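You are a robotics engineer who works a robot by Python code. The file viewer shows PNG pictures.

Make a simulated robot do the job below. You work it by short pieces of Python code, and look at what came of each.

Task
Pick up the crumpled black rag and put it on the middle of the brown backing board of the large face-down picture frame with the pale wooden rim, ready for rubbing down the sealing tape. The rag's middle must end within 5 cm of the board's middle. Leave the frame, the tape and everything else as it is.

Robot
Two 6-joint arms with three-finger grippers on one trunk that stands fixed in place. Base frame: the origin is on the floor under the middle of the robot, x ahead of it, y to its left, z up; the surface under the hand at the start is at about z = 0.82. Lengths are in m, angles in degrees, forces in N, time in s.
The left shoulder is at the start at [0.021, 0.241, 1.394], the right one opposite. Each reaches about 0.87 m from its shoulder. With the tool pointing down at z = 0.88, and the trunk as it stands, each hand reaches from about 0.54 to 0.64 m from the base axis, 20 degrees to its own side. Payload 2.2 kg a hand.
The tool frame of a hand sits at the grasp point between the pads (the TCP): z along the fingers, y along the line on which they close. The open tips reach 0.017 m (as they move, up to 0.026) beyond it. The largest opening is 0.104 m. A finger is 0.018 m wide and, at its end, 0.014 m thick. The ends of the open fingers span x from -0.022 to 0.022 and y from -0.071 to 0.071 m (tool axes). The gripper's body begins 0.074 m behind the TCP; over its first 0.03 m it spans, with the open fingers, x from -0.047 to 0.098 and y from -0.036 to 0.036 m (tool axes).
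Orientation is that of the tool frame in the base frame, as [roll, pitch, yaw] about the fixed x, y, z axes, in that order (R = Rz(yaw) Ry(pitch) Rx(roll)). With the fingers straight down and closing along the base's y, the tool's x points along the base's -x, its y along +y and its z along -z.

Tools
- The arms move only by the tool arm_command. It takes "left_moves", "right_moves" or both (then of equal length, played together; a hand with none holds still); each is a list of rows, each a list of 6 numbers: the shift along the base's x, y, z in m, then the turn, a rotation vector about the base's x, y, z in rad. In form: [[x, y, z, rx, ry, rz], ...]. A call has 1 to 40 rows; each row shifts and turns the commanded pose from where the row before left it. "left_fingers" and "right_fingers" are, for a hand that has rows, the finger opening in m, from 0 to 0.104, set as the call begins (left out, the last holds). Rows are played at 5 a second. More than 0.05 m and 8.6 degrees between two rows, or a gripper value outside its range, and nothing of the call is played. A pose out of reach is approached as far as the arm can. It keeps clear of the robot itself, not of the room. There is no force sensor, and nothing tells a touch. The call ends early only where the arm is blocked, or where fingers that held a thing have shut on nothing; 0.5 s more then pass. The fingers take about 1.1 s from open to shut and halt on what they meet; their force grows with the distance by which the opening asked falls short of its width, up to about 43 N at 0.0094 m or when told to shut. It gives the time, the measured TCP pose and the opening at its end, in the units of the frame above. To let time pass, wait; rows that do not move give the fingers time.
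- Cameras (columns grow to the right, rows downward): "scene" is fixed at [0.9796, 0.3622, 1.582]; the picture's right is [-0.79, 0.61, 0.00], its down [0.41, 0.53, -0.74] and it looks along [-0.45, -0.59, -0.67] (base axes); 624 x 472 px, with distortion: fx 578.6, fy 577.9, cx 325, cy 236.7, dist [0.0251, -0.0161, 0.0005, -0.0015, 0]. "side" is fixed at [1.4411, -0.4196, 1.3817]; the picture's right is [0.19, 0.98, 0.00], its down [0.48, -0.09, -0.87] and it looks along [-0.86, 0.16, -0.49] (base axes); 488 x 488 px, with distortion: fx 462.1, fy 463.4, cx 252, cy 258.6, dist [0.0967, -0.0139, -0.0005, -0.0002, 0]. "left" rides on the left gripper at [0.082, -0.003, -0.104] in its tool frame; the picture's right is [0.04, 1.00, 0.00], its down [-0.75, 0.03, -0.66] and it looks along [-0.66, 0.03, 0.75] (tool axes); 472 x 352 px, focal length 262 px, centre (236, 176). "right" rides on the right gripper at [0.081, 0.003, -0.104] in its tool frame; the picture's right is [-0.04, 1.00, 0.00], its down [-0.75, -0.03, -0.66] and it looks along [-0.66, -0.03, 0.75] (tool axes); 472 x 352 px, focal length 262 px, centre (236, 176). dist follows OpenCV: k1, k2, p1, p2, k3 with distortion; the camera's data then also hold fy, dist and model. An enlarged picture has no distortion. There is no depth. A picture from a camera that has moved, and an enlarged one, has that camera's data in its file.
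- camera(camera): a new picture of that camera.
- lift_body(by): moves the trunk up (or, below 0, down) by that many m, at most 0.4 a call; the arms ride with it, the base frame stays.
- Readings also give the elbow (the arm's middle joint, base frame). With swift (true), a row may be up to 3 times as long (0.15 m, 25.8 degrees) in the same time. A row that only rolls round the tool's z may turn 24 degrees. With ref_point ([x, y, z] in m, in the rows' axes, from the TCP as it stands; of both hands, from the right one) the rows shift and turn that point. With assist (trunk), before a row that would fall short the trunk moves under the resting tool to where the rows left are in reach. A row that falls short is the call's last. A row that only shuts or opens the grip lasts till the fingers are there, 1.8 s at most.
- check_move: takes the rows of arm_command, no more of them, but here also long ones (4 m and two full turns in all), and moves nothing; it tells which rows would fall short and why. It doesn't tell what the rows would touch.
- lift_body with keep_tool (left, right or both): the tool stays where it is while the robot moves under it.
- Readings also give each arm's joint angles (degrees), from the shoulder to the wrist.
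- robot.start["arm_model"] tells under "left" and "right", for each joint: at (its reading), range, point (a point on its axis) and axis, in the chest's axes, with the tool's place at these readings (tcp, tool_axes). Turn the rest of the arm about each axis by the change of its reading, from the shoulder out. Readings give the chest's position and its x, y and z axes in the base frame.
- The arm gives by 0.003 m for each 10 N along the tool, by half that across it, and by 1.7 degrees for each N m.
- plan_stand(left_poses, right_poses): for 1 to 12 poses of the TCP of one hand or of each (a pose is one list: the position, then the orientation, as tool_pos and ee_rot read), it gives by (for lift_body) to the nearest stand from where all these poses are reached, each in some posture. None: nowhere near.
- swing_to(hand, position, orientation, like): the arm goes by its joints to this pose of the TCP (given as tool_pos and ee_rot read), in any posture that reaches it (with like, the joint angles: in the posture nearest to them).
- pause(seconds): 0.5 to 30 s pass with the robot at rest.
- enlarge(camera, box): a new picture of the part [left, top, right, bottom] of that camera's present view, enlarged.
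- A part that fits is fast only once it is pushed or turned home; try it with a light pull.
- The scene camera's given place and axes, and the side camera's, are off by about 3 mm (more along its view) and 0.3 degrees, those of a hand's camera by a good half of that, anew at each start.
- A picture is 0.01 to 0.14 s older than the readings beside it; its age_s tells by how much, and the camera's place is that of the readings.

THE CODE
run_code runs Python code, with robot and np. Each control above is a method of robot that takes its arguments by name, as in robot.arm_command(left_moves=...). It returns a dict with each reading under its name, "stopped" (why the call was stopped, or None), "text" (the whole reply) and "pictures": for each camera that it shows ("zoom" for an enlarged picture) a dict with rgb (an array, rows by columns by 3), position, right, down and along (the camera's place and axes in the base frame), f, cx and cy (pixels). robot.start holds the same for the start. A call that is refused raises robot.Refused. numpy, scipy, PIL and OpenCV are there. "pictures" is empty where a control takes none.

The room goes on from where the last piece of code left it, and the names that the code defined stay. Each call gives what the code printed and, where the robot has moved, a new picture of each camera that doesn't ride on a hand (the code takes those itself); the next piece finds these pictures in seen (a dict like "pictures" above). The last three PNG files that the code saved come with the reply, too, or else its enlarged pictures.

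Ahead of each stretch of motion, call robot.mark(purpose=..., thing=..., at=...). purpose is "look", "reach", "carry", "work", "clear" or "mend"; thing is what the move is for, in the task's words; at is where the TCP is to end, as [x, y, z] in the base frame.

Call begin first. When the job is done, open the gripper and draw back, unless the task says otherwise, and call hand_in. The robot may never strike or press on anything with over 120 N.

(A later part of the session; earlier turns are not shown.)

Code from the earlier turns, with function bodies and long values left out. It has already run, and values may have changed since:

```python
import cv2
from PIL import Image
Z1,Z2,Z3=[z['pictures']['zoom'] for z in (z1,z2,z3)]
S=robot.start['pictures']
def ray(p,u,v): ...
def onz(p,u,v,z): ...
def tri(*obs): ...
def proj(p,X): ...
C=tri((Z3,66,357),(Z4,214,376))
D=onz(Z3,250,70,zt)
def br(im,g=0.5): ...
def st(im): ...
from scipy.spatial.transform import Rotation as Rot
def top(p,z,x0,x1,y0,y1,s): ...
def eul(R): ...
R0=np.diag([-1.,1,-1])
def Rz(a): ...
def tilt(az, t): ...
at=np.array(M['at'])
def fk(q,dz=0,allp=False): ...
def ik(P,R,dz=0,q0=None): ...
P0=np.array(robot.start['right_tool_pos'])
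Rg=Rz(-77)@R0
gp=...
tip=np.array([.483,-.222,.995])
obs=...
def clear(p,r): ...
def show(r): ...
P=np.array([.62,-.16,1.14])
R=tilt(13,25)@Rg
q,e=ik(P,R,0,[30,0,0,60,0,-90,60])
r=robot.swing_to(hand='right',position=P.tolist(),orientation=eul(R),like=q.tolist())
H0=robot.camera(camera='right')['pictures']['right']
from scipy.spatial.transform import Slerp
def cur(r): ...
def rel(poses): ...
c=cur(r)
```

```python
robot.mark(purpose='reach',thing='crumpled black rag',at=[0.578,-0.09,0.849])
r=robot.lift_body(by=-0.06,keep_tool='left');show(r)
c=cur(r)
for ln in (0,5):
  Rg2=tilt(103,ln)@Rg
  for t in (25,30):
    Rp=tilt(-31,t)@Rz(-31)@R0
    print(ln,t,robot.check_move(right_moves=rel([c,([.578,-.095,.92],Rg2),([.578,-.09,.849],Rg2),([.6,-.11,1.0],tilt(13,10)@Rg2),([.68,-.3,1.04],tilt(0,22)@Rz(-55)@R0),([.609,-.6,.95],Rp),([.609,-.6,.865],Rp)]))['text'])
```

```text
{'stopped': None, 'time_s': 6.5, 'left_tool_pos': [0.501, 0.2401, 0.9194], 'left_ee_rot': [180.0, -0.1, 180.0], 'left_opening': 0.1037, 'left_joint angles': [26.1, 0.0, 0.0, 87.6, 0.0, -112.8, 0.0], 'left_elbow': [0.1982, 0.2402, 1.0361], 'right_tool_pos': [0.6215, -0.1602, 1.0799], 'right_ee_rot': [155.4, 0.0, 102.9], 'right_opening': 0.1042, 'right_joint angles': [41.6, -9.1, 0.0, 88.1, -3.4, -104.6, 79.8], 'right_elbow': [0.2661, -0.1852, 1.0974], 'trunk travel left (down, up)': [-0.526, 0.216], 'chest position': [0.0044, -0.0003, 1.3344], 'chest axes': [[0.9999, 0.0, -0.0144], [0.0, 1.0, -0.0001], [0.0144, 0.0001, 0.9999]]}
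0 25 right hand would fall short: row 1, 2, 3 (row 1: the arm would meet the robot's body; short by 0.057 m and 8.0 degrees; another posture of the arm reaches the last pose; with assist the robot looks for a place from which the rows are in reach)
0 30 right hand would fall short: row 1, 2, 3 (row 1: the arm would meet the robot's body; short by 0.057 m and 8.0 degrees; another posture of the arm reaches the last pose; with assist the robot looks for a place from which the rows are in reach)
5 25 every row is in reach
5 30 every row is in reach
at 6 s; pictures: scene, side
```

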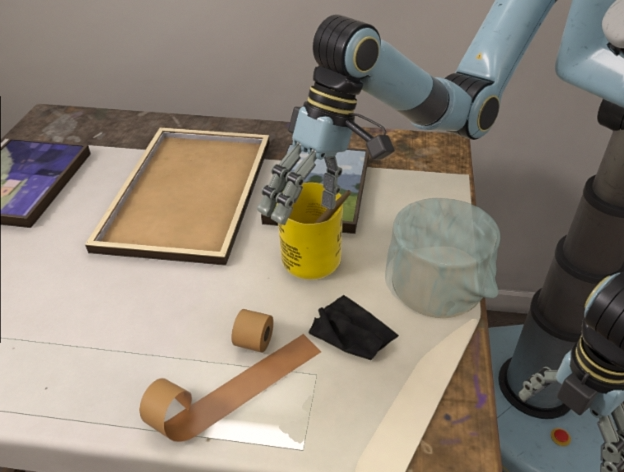

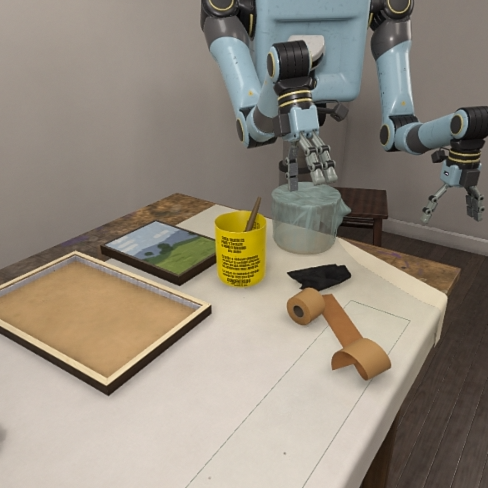

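```python
from scipy.interpolate import PchipInterpolator
def path(poses,step=0.035,ang=6.5,n=None):
    Ps=np.array([p for p,_ in poses],float);Rs=Rot.from_matrix([R for _,R in poses])
    d=[max(np.linalg.norm(Ps[i+1]-Ps[i])/step,np.degrees((Rs[i+1]*Rs[i].inv()).magnitude())/ang,1e-3) for i in range(len(Ps)-1)]
    s=np.r_[0,np.cumsum(d)];N=n or int(np.ceil(s[-1]))+2
    w=np.minimum(1,np.minimum(np.arange(N)+1,N-np.arange(N))/2.6);u=np.clip(np.r_[0,np.cumsum(w)]/w.sum()*s[-1],0,s[-1])
    return list(zip(PchipInterpolator(s,Ps)(u),Slerp(s,Rs)(u).as_matrix()))
Rg2=tilt(103,6)@Rg
pp=path([cur(r),([.579,-.097,.905],Rg2)])
print([round(clear(*p)[0],3) for p in pp])
rows=rel(pp);t=robot.check_move(right_moves=rows)['text'];print(t)
if t.startswith('every'):
    robot.mark(purpose='reach',thing='crumpled black rag',at=[0.578,-0.09,0.849])
    r=robot.arm_command(right_moves=rows,right_fingers=0.092);show(r)
    H1=robot.camera(camera='right')['pictures']['right'];Image.fromarray(br(H1['rgb'],0.6)).resize((944,704),Image.LANCZOS).save('h.png')
```

```text
[np.float64(0.086), np.float64(0.078), np.float64(0.066), np.float64(0.057), np.float64(0.059), np.float64(0.058), np.float64(0.045), np.float64(0.042), np.float64(0.043)]
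every row is in reach
{'stopped': None, 'time_s': 8.7, 'left_tool_pos': [0.501, 0.24, 0.9189], 'left_ee_rot': [180.0, -0.2, 180.0], 'left_opening': 0.1037, 'left_joint angles': [26.1, 0.0, 0.0, 87.5, 0.0, -112.8, 0.0], 'left_elbow': [0.1996, 0.243, 1.037], 'right_tool_pos': [0.5782, -0.097, 0.9055], 'right_ee_rot': [179.9, -5.9, 103.2], 'right_opening': 0.0922, 'right_joint angles': [42.0, -13.0, 0.0, 56.2, -3.9, -98.3, 85.0], 'right_elbow': [0.2675, -0.1642, 1.1021], "right joints allow a turn about the tool's z of": [80.0, -250.0], 'trunk travel left (down, up)': [-0.526, 0.216], 'chest position': [0.0045, -0.0004, 1.3343], 'chest axes': [[0.9999, 0.0, -0.0145], [0.0, 1.0, 0.0], [0.0145, 0.0, 0.9999]]}
at 9 s; pictures: scene, side, h.png
```

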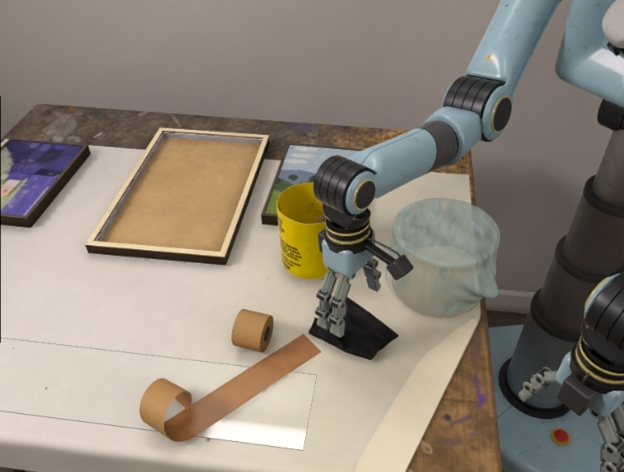

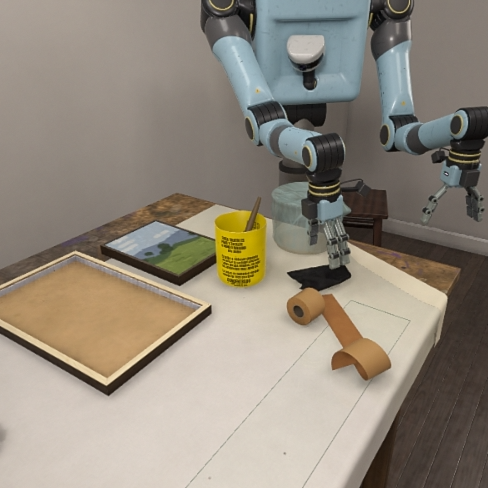

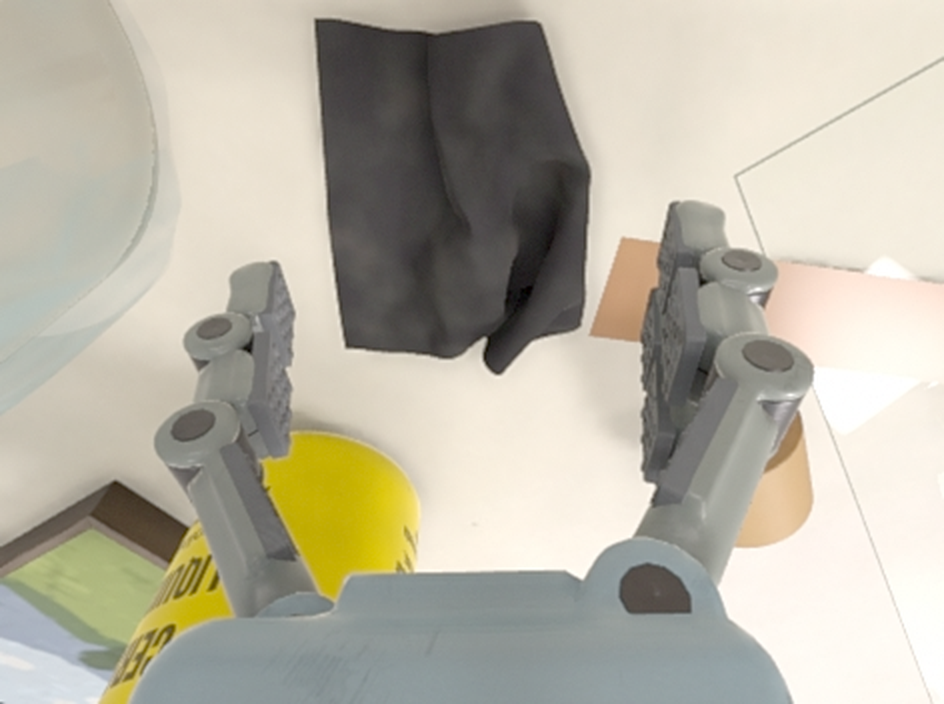

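```python
h=lambda u,v:(H1,u/2-.25,v/2-.25)
print('a',tri((Z1,267,137),(Z2,81,207),h(346,347)))
print('b',tri((Z1,485,296),(Z2,321,165),h(315,19)))
print('tape',tri((Z1,180,360),(Z2,302,311),h(622,238)),tri((Z1,109,290),h(591,335)))
print('glass',tri((Z1,163,449),(Z2,394,343),h(736,177)))
im=top(H1,0.826,0.46,0.70,-0.22,0.02,0.0004)
G=np.array([.579,-.088,.849])
for xs,ys in (((-.022,.022),(.046,.064)),((-.009,.009),(-.046,-.064))):
    W=np.array([G+Rg2@[x,y,.02] for x,y in((xs[0],ys[0]),(xs[1],ys[0]),(xs[1],ys[1]),(xs[0],ys[1]))])
    cv2.polylines(im,[np.c_[(0.02-W[:,1])/.0004,(0.70-W[:,0])/.0004].astype(np.int32)],True,(0,255,0),2);print(W.round(3))
Image.fromarray(im).save('top.png')
```

```text
a (array([ 0.5346, -0.1664,  0.8231]), [0.0007, 0.0016, 0.0012])
b (array([ 0.5189, -0.0414,  0.8238]), [0.0014, 0.0028, 0.0034])
tape (array([ 0.6388, -0.0932,  0.8218]), [0.0005, 0.0031, 0.0029]) (array([ 0.6402, -0.141 ,  0.8218]), [0.0007, 0.0007])
glass (array([ 0.6711, -0.0626,  0.8222]), [0.0011, 0.0033, 0.0029])
[[ 0.628 -0.097  0.827]
 [ 0.618 -0.054  0.831]
 [ 0.636 -0.05   0.831]
 [ 0.646 -0.093  0.827]]
[[ 0.536 -0.105  0.828]
 [ 0.532 -0.088  0.83 ]
 [ 0.514 -0.092  0.83 ]
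 [ 0.518 -0.109  0.828]]
at 9 s; pictures: top.png
```

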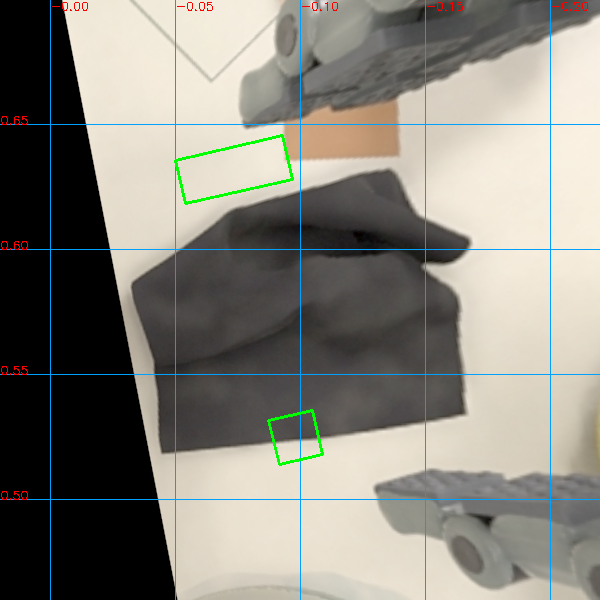

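```python
G=np.array([.577,-.092,.8495])
last=pp[-1]
pp=path([last,(G,Rg2)],n=4)
robot.mark(purpose='reach',thing='crumpled black rag',at=G.tolist())
r=robot.arm_command(right_moves=rel(pp));print(r['stopped'],r['right_tool_pos'],r['right_ee_rot'])
Ha=robot.camera(camera='right')['pictures']['right']
if r['stopped'] is None:
    r=robot.arm_command(right_moves=[[0]*6],right_fingers=0.0);show(r)
Hb=robot.camera(camera='right')['pictures']['right']
Image.fromarray(br(np.hstack([Ha['rgb'],Hb['rgb']]),0.6)).save('h.png')
a=robot.enlarge(camera='scene',box=[280,260,430,380])['pictures']['zoom'];b=robot.enlarge(camera='side',box=[270,220,370,320])['pictures']['zoom']
Image.fromarray(br(np.hstack([a['rgb'],b['rgb'][:471]]),0.6)).save('z.png')
```

```text
None [0.5757, -0.0919, 0.8502] [179.9, -5.8, 103.2]
{'stopped': None, 'time_s': 11.6, 'left_tool_pos': [0.5009, 0.2401, 0.9189], 'left_ee_rot': [180.0, -0.1, 180.0], 'left_opening': 0.1037, 'left_joint angles': [26.1, 0.0, 0.0, 87.5, 0.0, -112.8, 0.0], 'left_elbow': [0.1996, 0.243, 1.037], 'right_tool_pos': [0.5764, -0.0911, 0.8507], 'right_ee_rot': [180.0, -5.9, 103.2], 'right_opening': 0.0039, 'right_joint angles': [42.4, -12.6, 0.0, 45.5, -3.4, -88.2, 85.4], 'right_elbow': [0.2701, -0.1658, 1.1051], "right joints allow a turn about the tool's z of": [80.0, -250.0], 'trunk travel left (down, up)': [-0.526, 0.216], 'chest position': [0.0044, -0.0004, 1.3343], 'chest axes': [[0.9999, 0.0, -0.0145], [0.0, 1.0, 0.0], [0.0145, 0.0, 0.9999]]}
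at 12 s; pictures: scene, side, h.png, z.png
```

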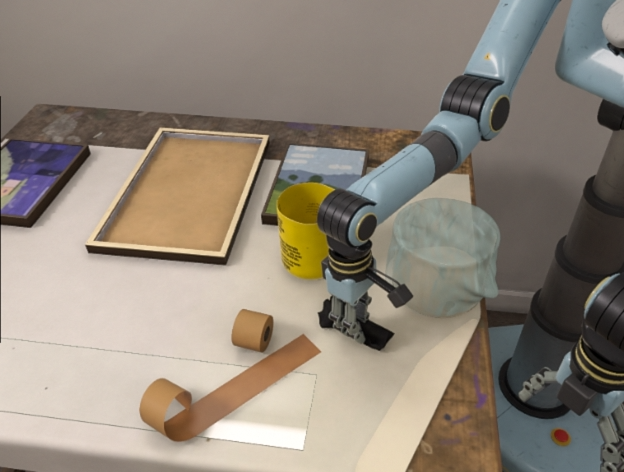

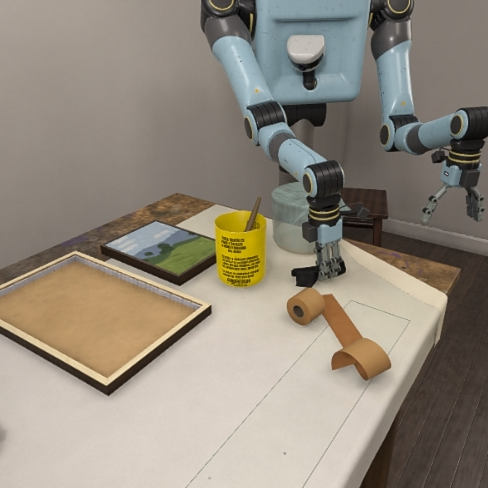

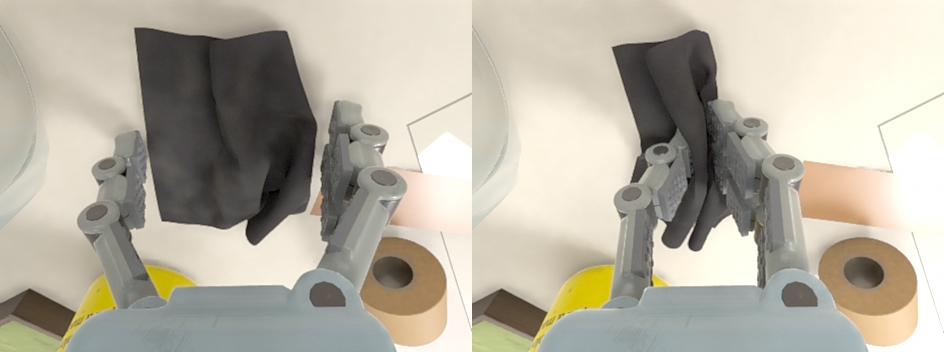

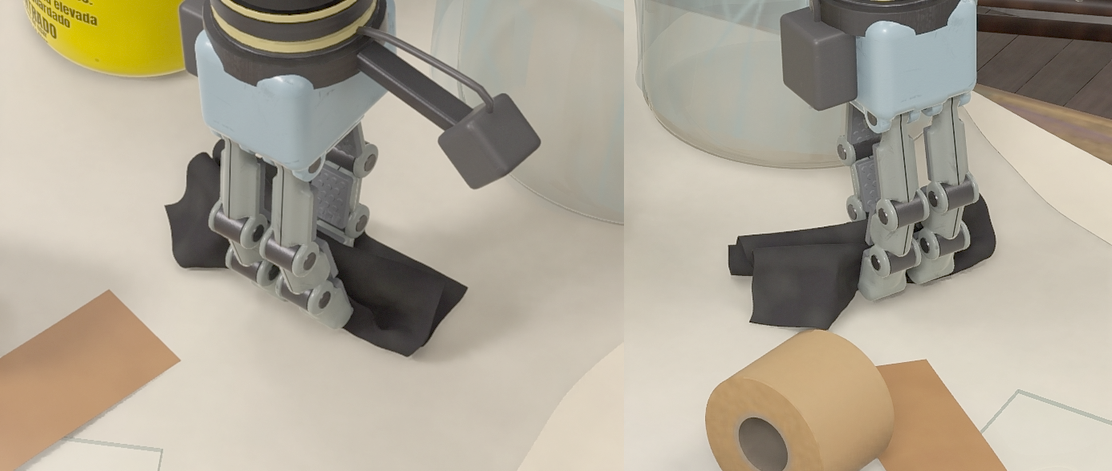

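```python
last=pp[-1]
Rp=tilt(-31,26)@Rz(-40)@R0
pp=path([last,([.582,-.097,.91],Rg2),([.61,-.125,.99],tilt(13,8)@Rg2)],step=0.03)
rows=rel(pp);t=robot.check_move(right_moves=rows)['text'];print(t,[round(float(clear(*p)[0]),3) for p in pp])
if t.startswith('every'):
    robot.mark(purpose='carry',thing='crumpled black rag',at=[0.605,-0.598,0.865])
    r=robot.arm_command(right_moves=rows);show(r)
    Hb=robot.camera(camera='right')['pictures']['right']
    Image.fromarray(br(Hb['rgb'],0.6)).save('h.png')
def zooms(P,w=60,name='z.png'):
    out=[]
    for cam,asp in (('scene',1.32),('side',1)):
        u,v=proj(S[cam],P);Hh,W=S[cam]['rgb'].shape[:2]
        u=np.clip(u,w*asp,W-w*asp);v=np.clip(v,w,Hh-w)
        out.append(robot.enlarge(camera=cam,box=[int(u-w*asp),int(v-w),int(u+w*asp),int(v+w)])['pictures']['zoom'])
    m=min(o['rgb'].shape[0] for o in out)
    Image.fromarray(br(np.hstack([o['rgb'][:m] for o in out]),0.7)).save(name);return out
za,zb=zooms(cur(r)[0]-[0,0,.02])
```

```text
every row is in reach [0.06, 0.06, 0.058, 0.046, 0.043, 0.051, 0.061, 0.067, 0.064]
{'stopped': None, 'time_s': 13.6, 'left_tool_pos': [0.501, 0.2401, 0.9189], 'left_ee_rot': [180.0, -0.1, 180.0], 'left_opening': 0.1037, 'left_joint angles': [26.1, 0.0, 0.0, 87.5, 0.0, -112.8, 0.0], 'left_elbow': [0.1996, 0.243, 1.037], 'right_tool_pos': [0.6095, -0.1254, 0.9896], 'right_ee_rot': [171.7, -6.0, 104.0], 'right_opening': 0.0039, 'right_joint angles': [44.7, -10.2, 0.0, 67.3, -0.4, -104.0, 82.9], 'right_elbow': [0.2803, -0.1805, 1.1087], "right joints allow a turn about the tool's z of": [90.0, -250.0], 'trunk travel left (down, up)': [-0.526, 0.216], 'chest position': [0.0045, -0.0004, 1.3343], 'chest axes': [[0.9999, 0.0, -0.0145], [0.0, 1.0, 0.0], [0.0145, 0.0, 0.9999]]}
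at 14 s; pictures: scene, side, h.png, z.png
```

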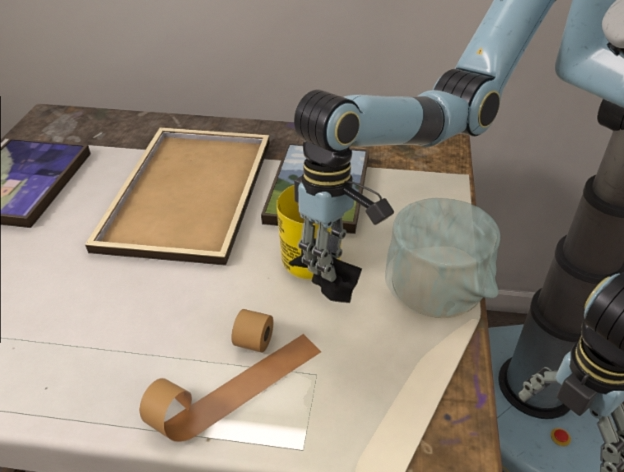

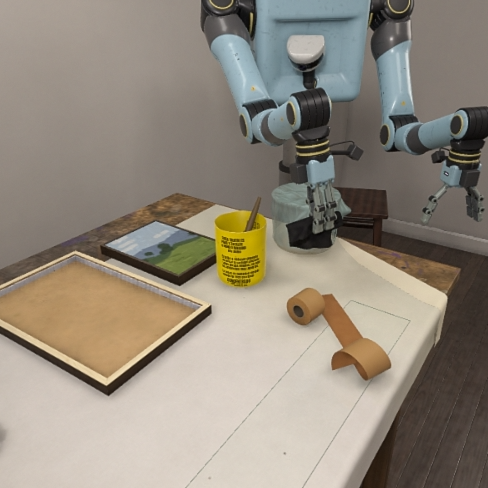

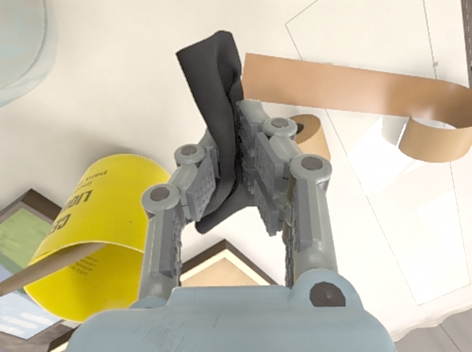

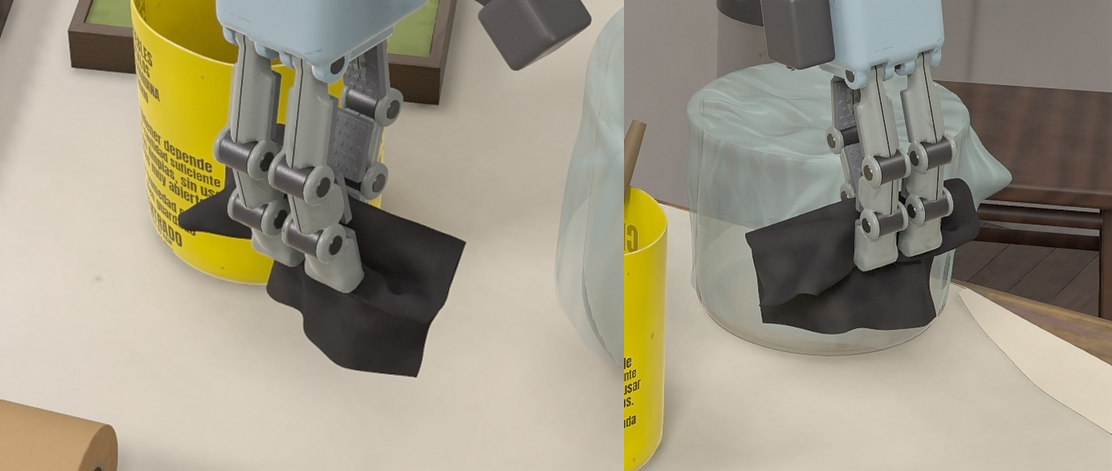

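```python
print('flap',tri((za,417,376),(zb,935-624,318)),'end',tri((za,465,243),(zb,963-624,180)))
last=pp[-1]
T=np.array([.597,-.593,.869])
pq=path([last,([.665,-.27,1.025],tilt(0,17)@Rz(-66)@R0),([.65,-.46,.995],tilt(-20,23)@Rz(-50)@R0),(T+[0,0,.05],Rp)],step=0.038)
rows=rel(pq);t=robot.check_move(right_moves=rows+[[0,0,-.055,0,0,0]])['text'];print(t,[round(float(clear(*p)[0]),3) for p in pq],np.linalg.norm(np.array(rows)[:,:3],axis=1).max())
if t.startswith('every'):
    robot.mark(purpose='carry',thing='crumpled black rag',at=T.tolist())
    r=robot.arm_command(right_moves=rows);show(r);pp=pq
    Hb=robot.camera(camera='right')['pictures']['right']
    Image.fromarray(br(Hb['rgb'],0.8)).resize((944,704),Image.LANCZOS).save('h.png')
    za,zb=zooms(cur(r)[0]-[0,0,.04],w=70)
```

```text
flap (array([ 0.5923, -0.0819,  0.916 ]), [0.0014, 0.0014]) end (array([ 0.5821, -0.0702,  0.9913]), [0.0022, 0.0022])
every row is in reach [0.064, 0.055, 0.041, 0.036, 0.04, 0.038, 0.042, 0.058, 0.086, 0.081, 0.082, 0.086, 0.087, 0.097, 0.116, 0.13, 0.139] 0.03751369684559523
{'stopped': None, 'time_s': 18.4, 'left_tool_pos': [0.501, 0.2399, 0.919], 'left_ee_rot': [180.0, -0.1, 180.0], 'left_opening': 0.1037, 'left_joint angles': [26.1, 0.0, 0.0, 87.5, 0.0, -112.8, 0.0], 'left_elbow': [0.1996, 0.243, 1.037], 'right_tool_pos': [0.5963, -0.5937, 0.9189], 'right_ee_rot': [175.2, 25.5, 138.9], 'right_opening': 0.0039, 'right_joint angles': [37.6, 32.8, 0.0, 51.7, 20.9, -67.5, 21.2], 'right_elbow': [0.22, -0.4263, 1.12], "right joints allow a turn about the tool's z of": [150.0, -190.0], 'trunk travel left (down, up)': [-0.526, 0.216], 'chest position': [0.0044, -0.0006, 1.3343], 'chest axes': [[0.9999, 0.0, -0.0145], [0.0, 1.0, 0.0002], [0.0145, -0.0002, 0.9999]]}
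at 18 s; pictures: scene, side, h.png, z.png
```

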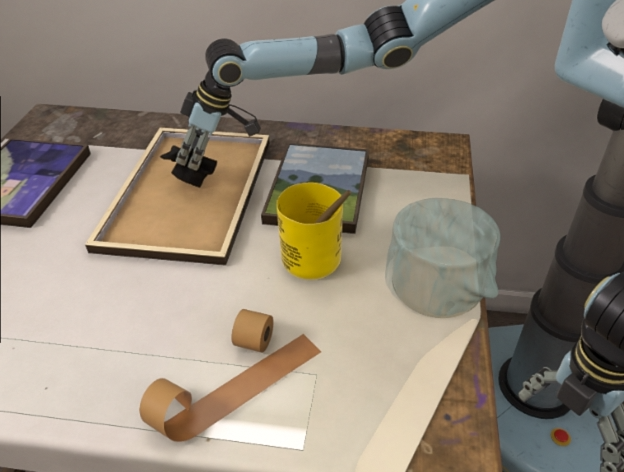

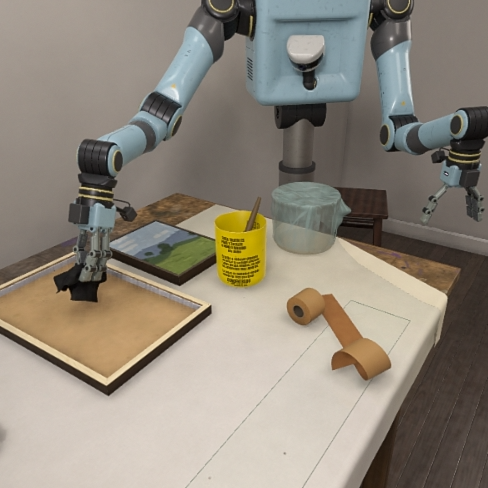

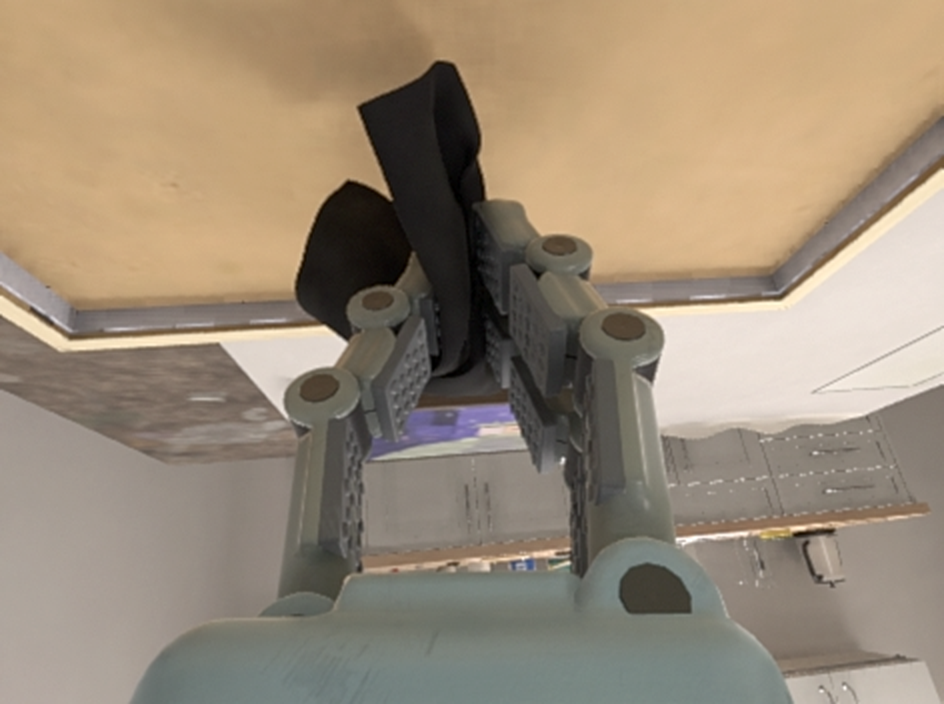

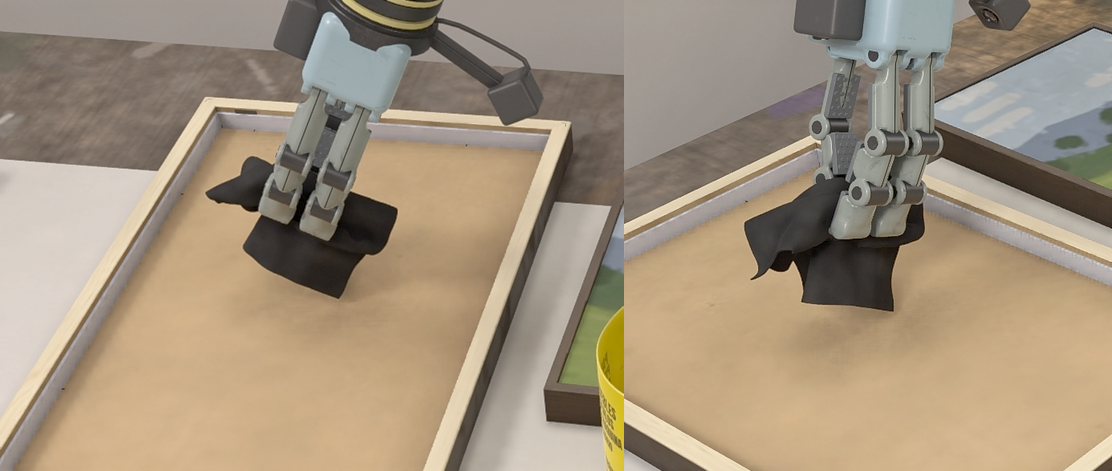

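```python
print(tri((za,339,298),(zb,893-624,311)),tri((za,206,193),(zb,753-624,279)))
T=np.array([.599,-.591,.870])
pp=path([pp[-1],(T,Rp)],n=5)
robot.mark(purpose='carry',thing='crumpled black rag',at=T.tolist())
r=robot.arm_command(right_moves=rel(pp));print(r['stopped'],r['right_tool_pos'],r['right_ee_rot'])
zooms(T-[0,0,.02],w=70,name='z0.png')
if r['stopped'] is None:
    robot.mark(purpose='clear',thing='crumpled black rag',at=T.tolist())
    r=robot.arm_command(right_moves=[[0]*6],right_fingers=0.095);show(r)
    Hb=robot.camera(camera='right')['pictures']['right']
    Image.fromarray(br(Hb['rgb'],0.8)).save('h.png')
    za,zb=zooms(T-[0,0,.02],w=70)
```

```text
(array([ 0.5901, -0.5867,  0.8308]), [0.002, 0.002]) (array([ 0.6397, -0.647 ,  0.8956]), [0.0044, 0.0044])
None [0.5974, -0.5912, 0.8697] [175.2, 25.4, 138.9]
{'stopped': None, 'time_s': 21.3, 'left_tool_pos': [0.5009, 0.24, 0.919], 'left_ee_rot': [180.0, -0.1, 180.0], 'left_opening': 0.1037, 'left_joint angles': [26.1, 0.0, 0.0, 87.5, 0.0, -112.8, 0.0], 'left_elbow': [0.1996, 0.243, 1.037], 'right_tool_pos': [0.5977, -0.591, 0.87], 'right_ee_rot': [175.3, 25.4, 138.9], 'right_opening': 0.0948, 'right_joint angles': [39.6, 30.1, 0.0, 40.7, 19.3, -58.6, 18.8], 'right_elbow': [0.2332, -0.4118, 1.1191], "right joints allow a turn about the tool's z of": [150.0, -190.0], 'trunk travel left (down, up)': [-0.526, 0.216], 'chest position': [0.0044, -0.0006, 1.3343], 'chest axes': [[0.9999, 0.0, -0.0145], [0.0, 1.0, 0.0001], [0.0145, -0.0001, 0.9999]]}
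at 21 s; pictures: scene, side, z0.png, h.png, z.png
```

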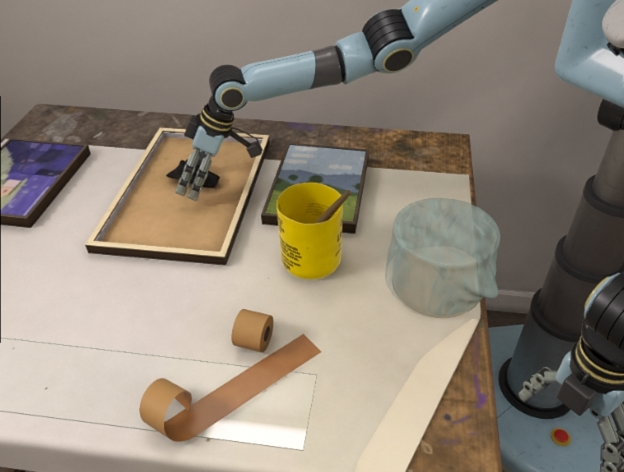

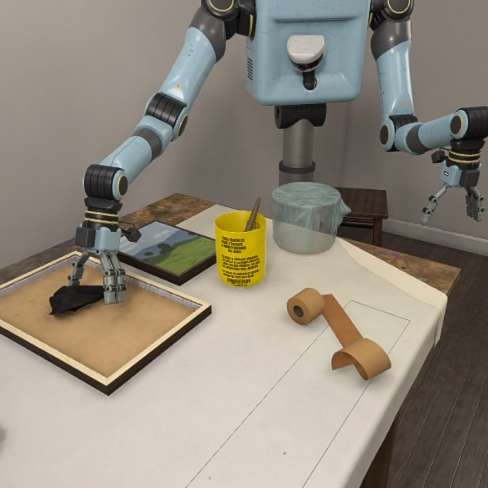

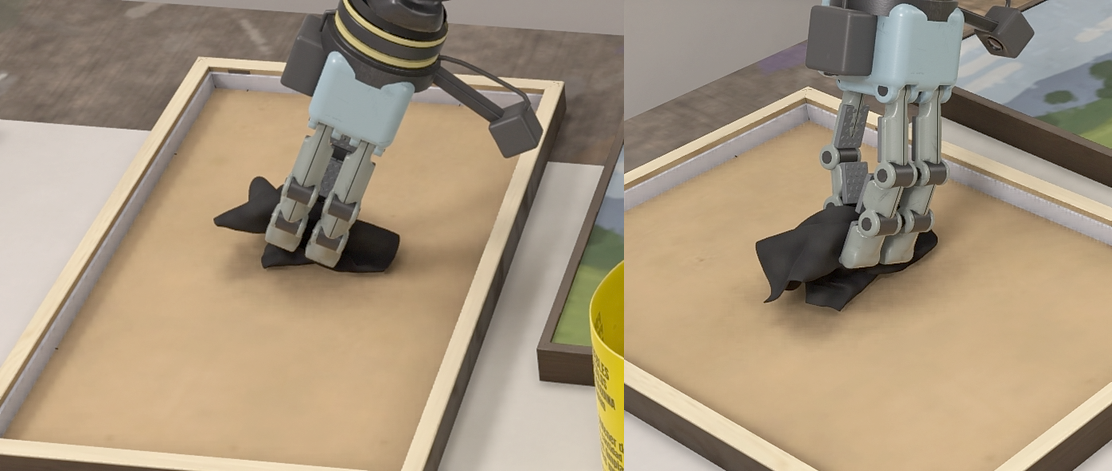

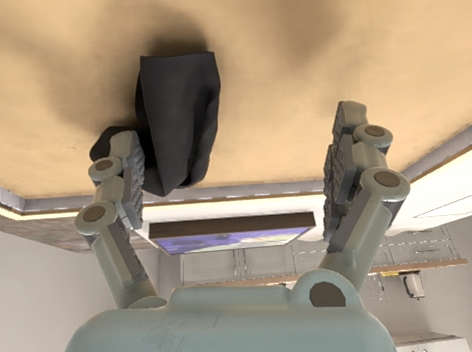

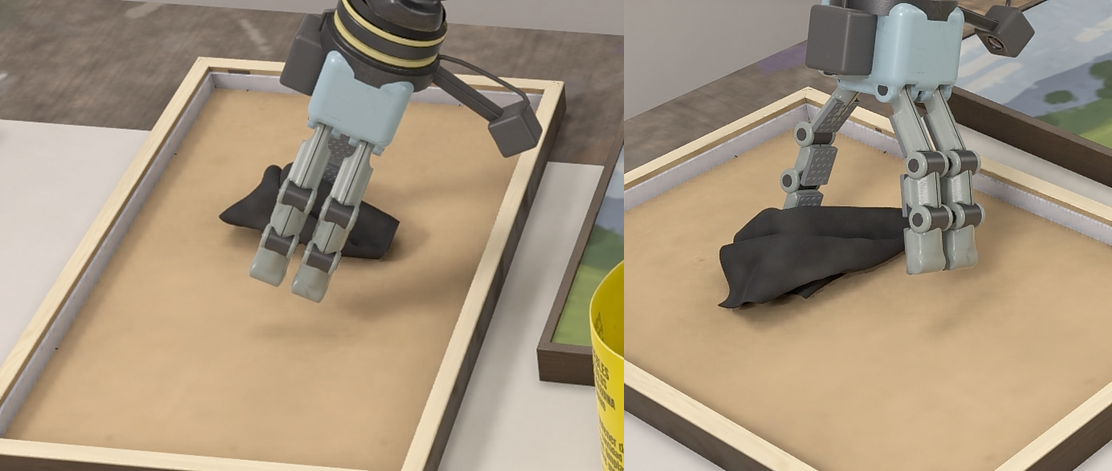

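```python
C0=np.array([.609,-.600]);m=tri((za,312,215),(zb,812-624,250));print(m,np.linalg.norm(m[0][:2]-C0))
if np.linalg.norm(m[0][:2]-C0)<0.04:
    E=T+[-.06,.03,.17]
    pq=path([pp[-1],(T-0.05*Rp[:,2],Rp),(E,Rp)],step=0.035);rows=rel(pq)
    t=robot.check_move(right_moves=rows)['text'];print(t)
    if t.startswith('every'):
        robot.mark(purpose='clear',thing='crumpled black rag',at=E.tolist())
        r=robot.arm_command(right_moves=rows);show(r);pp=pq
        Hb=robot.camera(camera='right')['pictures']['right'];Image.fromarray(Hb['rgb']).save('h.png')
        F3=robot.enlarge(camera='scene',box=[70,100,300,290])['pictures']['zoom'];F4=robot.enlarge(camera='side',box=[0,200,240,440])['pictures']['zoom']
        ob=[];ims=[]
        for p in (F3,F4):
            n,lab,stt,cen=cv2.connectedComponentsWithStats((p['rgb'].max(2)<70).astype(np.uint8))
            c0=proj(p,[.609,-.6,.83]);k=min([i for i in range(1,n) if stt[i,4]>500],key=lambda i:np.linalg.norm(cen[i]-c0))
            ob.append((p,*cen[k]));print(stt[k],cen[k],onz(p,*cen[k],0.84))
            im=p['rgb'].copy();cv2.polylines(im,[np.array([proj(p,[.609+.05*np.cos(a),-.6+.05*np.sin(a),.84]) for a in np.linspace(0,6.28,40)]).astype(np.int32)],True,(0,255,0),1);cv2.circle(im,tuple(int(x) for x in cen[k]),3,(255,0,0),-1);ims.append(im[:471])
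        m=tri(*ob);print(m,np.linalg.norm(m[0][:2]-C0));Image.fromarray(np.hstack(ims)).save('z.png')
```

```text
(array([ 0.5822, -0.6257,  0.8403]), [0.0004, 0.0004]) 0.03713125368203987
every row is in reach
{'stopped': None, 'time_s': 23.4, 'left_tool_pos': [0.501, 0.2399, 0.9189], 'left_ee_rot': [180.0, -0.1, 180.0], 'left_opening': 0.1037, 'left_joint angles': [26.1, 0.0, 0.0, 87.5, 0.0, -112.8, 0.0], 'left_elbow': [0.1996, 0.243, 1.037], 'right_tool_pos': [0.5377, -0.5603, 1.0396], 'right_ee_rot': [175.3, 25.4, 138.9], 'right_opening': 0.0948, 'right_joint angles': [26.6, 44.2, 0.0, 86.6, 31.5, -90.1, 35.1], 'right_elbow': [0.1571, -0.4783, 1.1256], "right joints allow a turn about the tool's z of": [130.0, -200.0], 'trunk travel left (down, up)': [-0.526, 0.216], 'chest position': [0.0044, -0.0006, 1.3343], 'chest axes': [[0.9999, 0.0, -0.0145], [0.0, 1.0, 0.0002], [0.0145, -0.0002, 0.9999]]}
[ 265  145  132   77 5687] [334.36574644 186.24283453] [ 0.5807866  -0.62491037  0.84      ]
[  98  174  119   62 4970] [151.66800805 201.06639839] [ 0.58481192 -0.62587534  0.84      ]
(array([ 0.58  , -0.6272,  0.8376]), [0.0006, 0.0006]) 0.03975977867141619
at 23 s; pictures: scene, side, h.png, z.png
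```

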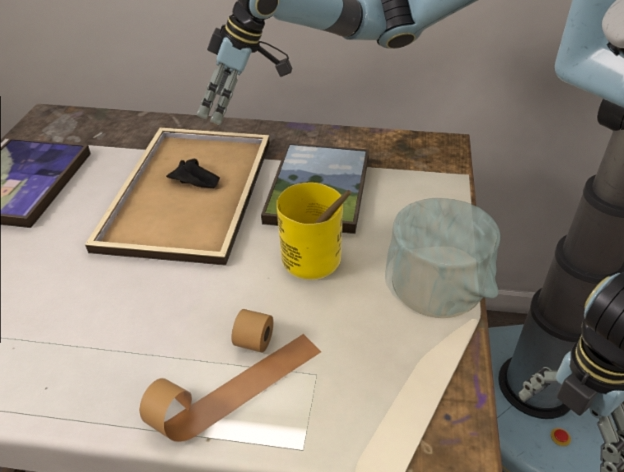

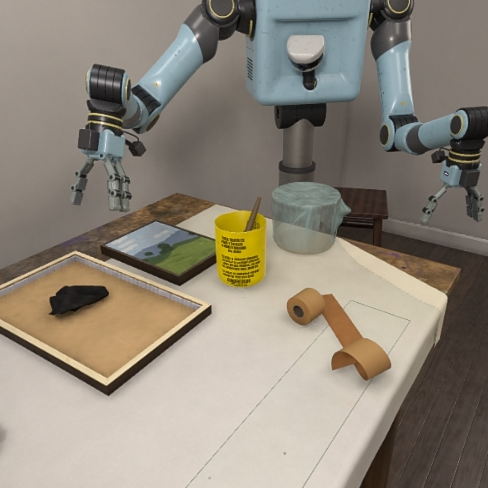

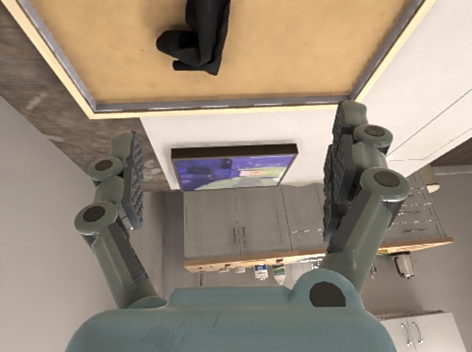

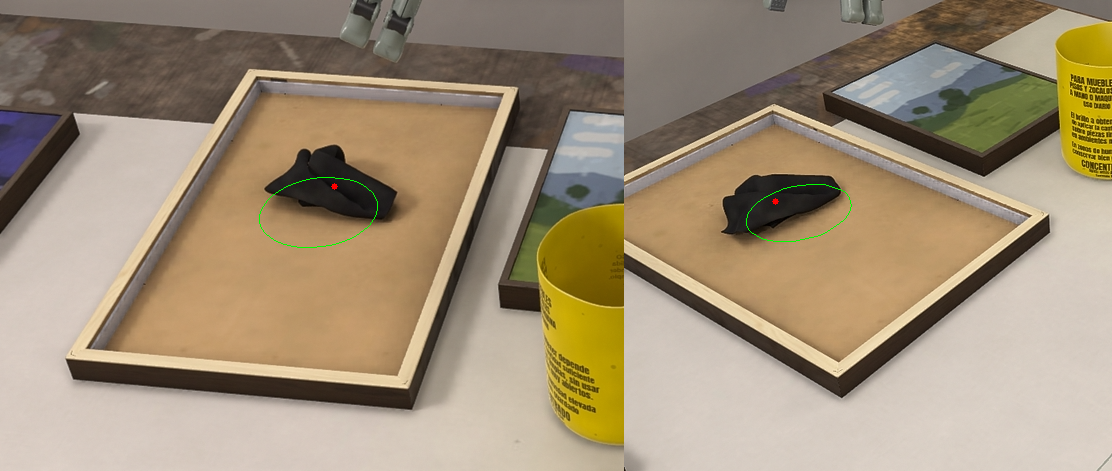

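```python
A1=robot.enlarge(camera='scene',box=[141,135,245,213])['pictures']['zoom'];A2=robot.enlarge(camera='side',box=[38,258,120,340])['pictures']['zoom'];A3=robot.enlarge(camera='right',box=[120,0,280,120])['pictures']['zoom']
xs=np.arange(.48,.70,.002);ys=np.arange(-.74,-.52,.002);zs_=np.arange(.827,.88,.002)
V=np.stack(np.meshgrid(xs,ys,zs_,indexing='ij'),-1).reshape(-1,3);keep=np.ones(len(V),bool)
for p in (A1,A2,A3):
    n,lab,stt,cen=cv2.connectedComponentsWithStats((p['rgb'].max(2)<80).astype(np.uint8))
    c0=proj(p,[.585,-.63,.84]);k=min([i for i in range(1,n) if stt[i,4]>3000],key=lambda i:np.linalg.norm(cen[i]-c0));mk=lab==k
    uv=np.round(proj(p,V)).astype(int);ins=(uv[0]>=0)&(uv[1]>=2)&(uv[0]<mk.shape[1])&(uv[1]<mk.shape[0])
    ok=np.full(len(V),p is A3);ok[ins]=mk[uv[1,ins],uv[0,ins]];keep&=ok
W=V[keep];bb=(W.min(0)+W.max(0))/2
print('hull mean',W.mean(0),np.linalg.norm(W.mean(0)[:2]-C0),'box',W.min(0),W.max(0),bb,np.linalg.norm(bb[:2]-C0))
u=np.array([.70,.714]);v=np.array([.714,-.70]);a=(W[:,:2]-C0)@u;b=(W[:,:2]-C0)@v;print(a.min(),a.mean(),a.max(),b.min(),b.mean(),b.max())
print('frame corners by hand cam',onz(Hb,90,119,.843),C[0],D)
def st(im): return np.clip(im.astype(float)*2.5,0,255).astype(np.uint8)
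Image.fromarray(np.hstack([st(A1['rgb'])[:468],st(A2['rgb'])[:468]])).save('z.png');Image.fromarray(st(A3['rgb'])).save('h.png')
Image.fromarray(np.hstack([top(p,0.84,0.48,0.70,-0.74,-0.52,0.0006) for p in (A1,A2,Hb)])).save('top.png')
```

```text
hull mean [ 0.58348989 -0.6256529   0.84411399] 0.03617785160202208 box [ 0.534 -0.682  0.827] [ 0.636 -0.556  0.879] [ 0.585 -0.619  0.853] 0.030610455730027804
-0.08864799999999992 -0.03617324697485528 0.04611600000000019 -0.06172600000000005 -0.0002571907789490927 0.05839400000000005
frame corners by hand cam [ 0.56097462 -0.84730284  0.843     ] [ 0.8504 -0.545   0.8426] [ 0.55640156 -0.84301992  0.84296667]
at 23 s; pictures: z.png, h.png, top.png
```

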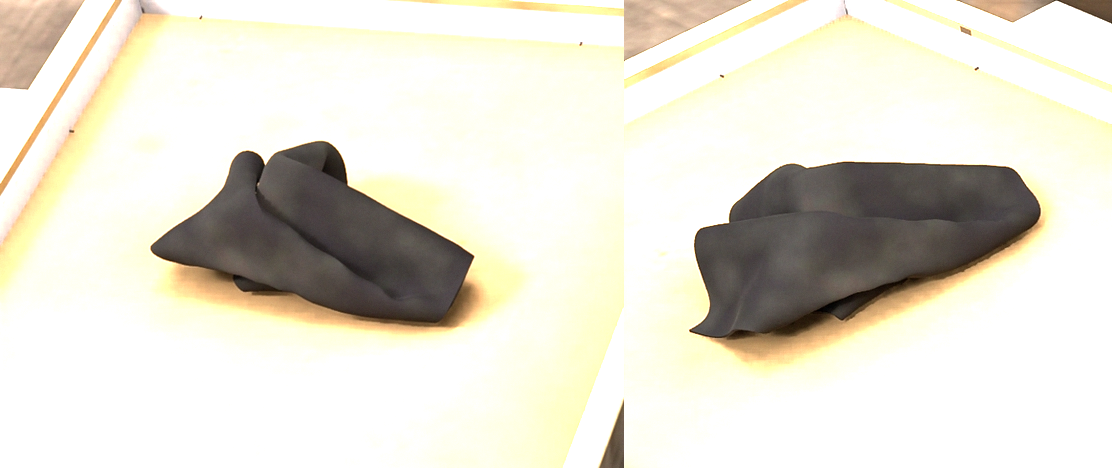

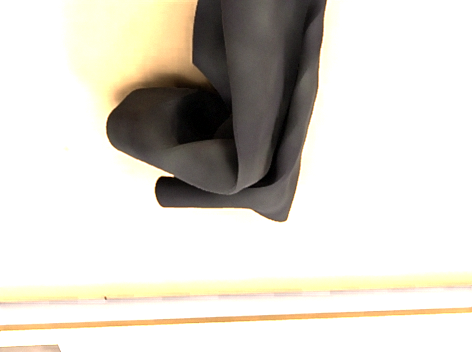

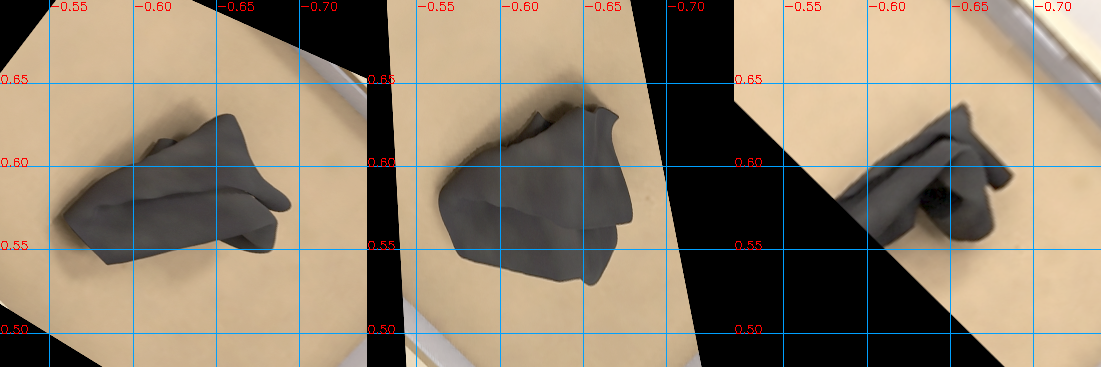

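```python
robot.pause(seconds=2)
B1=robot.enlarge(camera='scene',box=[141,135,245,213])['pictures']['zoom'];B2=robot.enlarge(camera='side',box=[38,258,120,340])['pictures']['zoom']
def cen(p):
    n,lab,stt,c=cv2.connectedComponentsWithStats((p['rgb'].max(2)<80).astype(np.uint8));k=1+np.argmax(stt[1:,4]);return (p,*c[k])
for a,b in ((A1,A2),(B1,B2)):
    m=tri(cen(a),cen(b));print(m,np.linalg.norm(m[0][:2]-C0))
n=robot.camera(camera='scene')['pictures']['scene']
Image.fromarray(np.clip(np.abs(n['rgb'].astype(int)-S['scene']['rgb'])*3,0,255).astype(np.uint8)).save('d.png')
```

```text
(array([ 0.5802, -0.6272,  0.8368]), [0.0006, 0.0006]) 0.039614138890047786
(array([ 0.5802, -0.6272,  0.8368]), [0.0006, 0.0006]) 0.039614138890047786
at 25 s; pictures: scene, side, d.png
```

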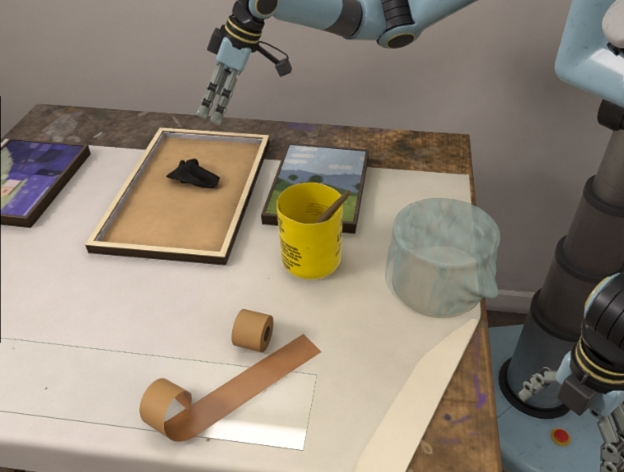

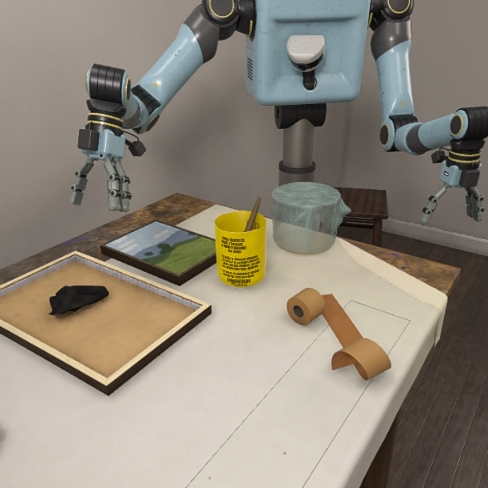

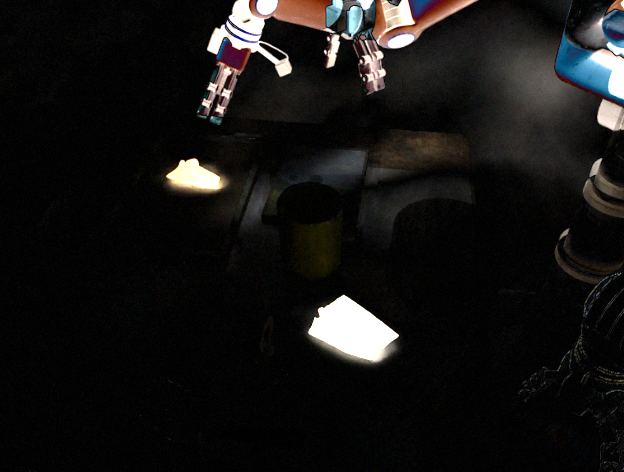

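Request:
hand_in()

```text
Handed in.
```

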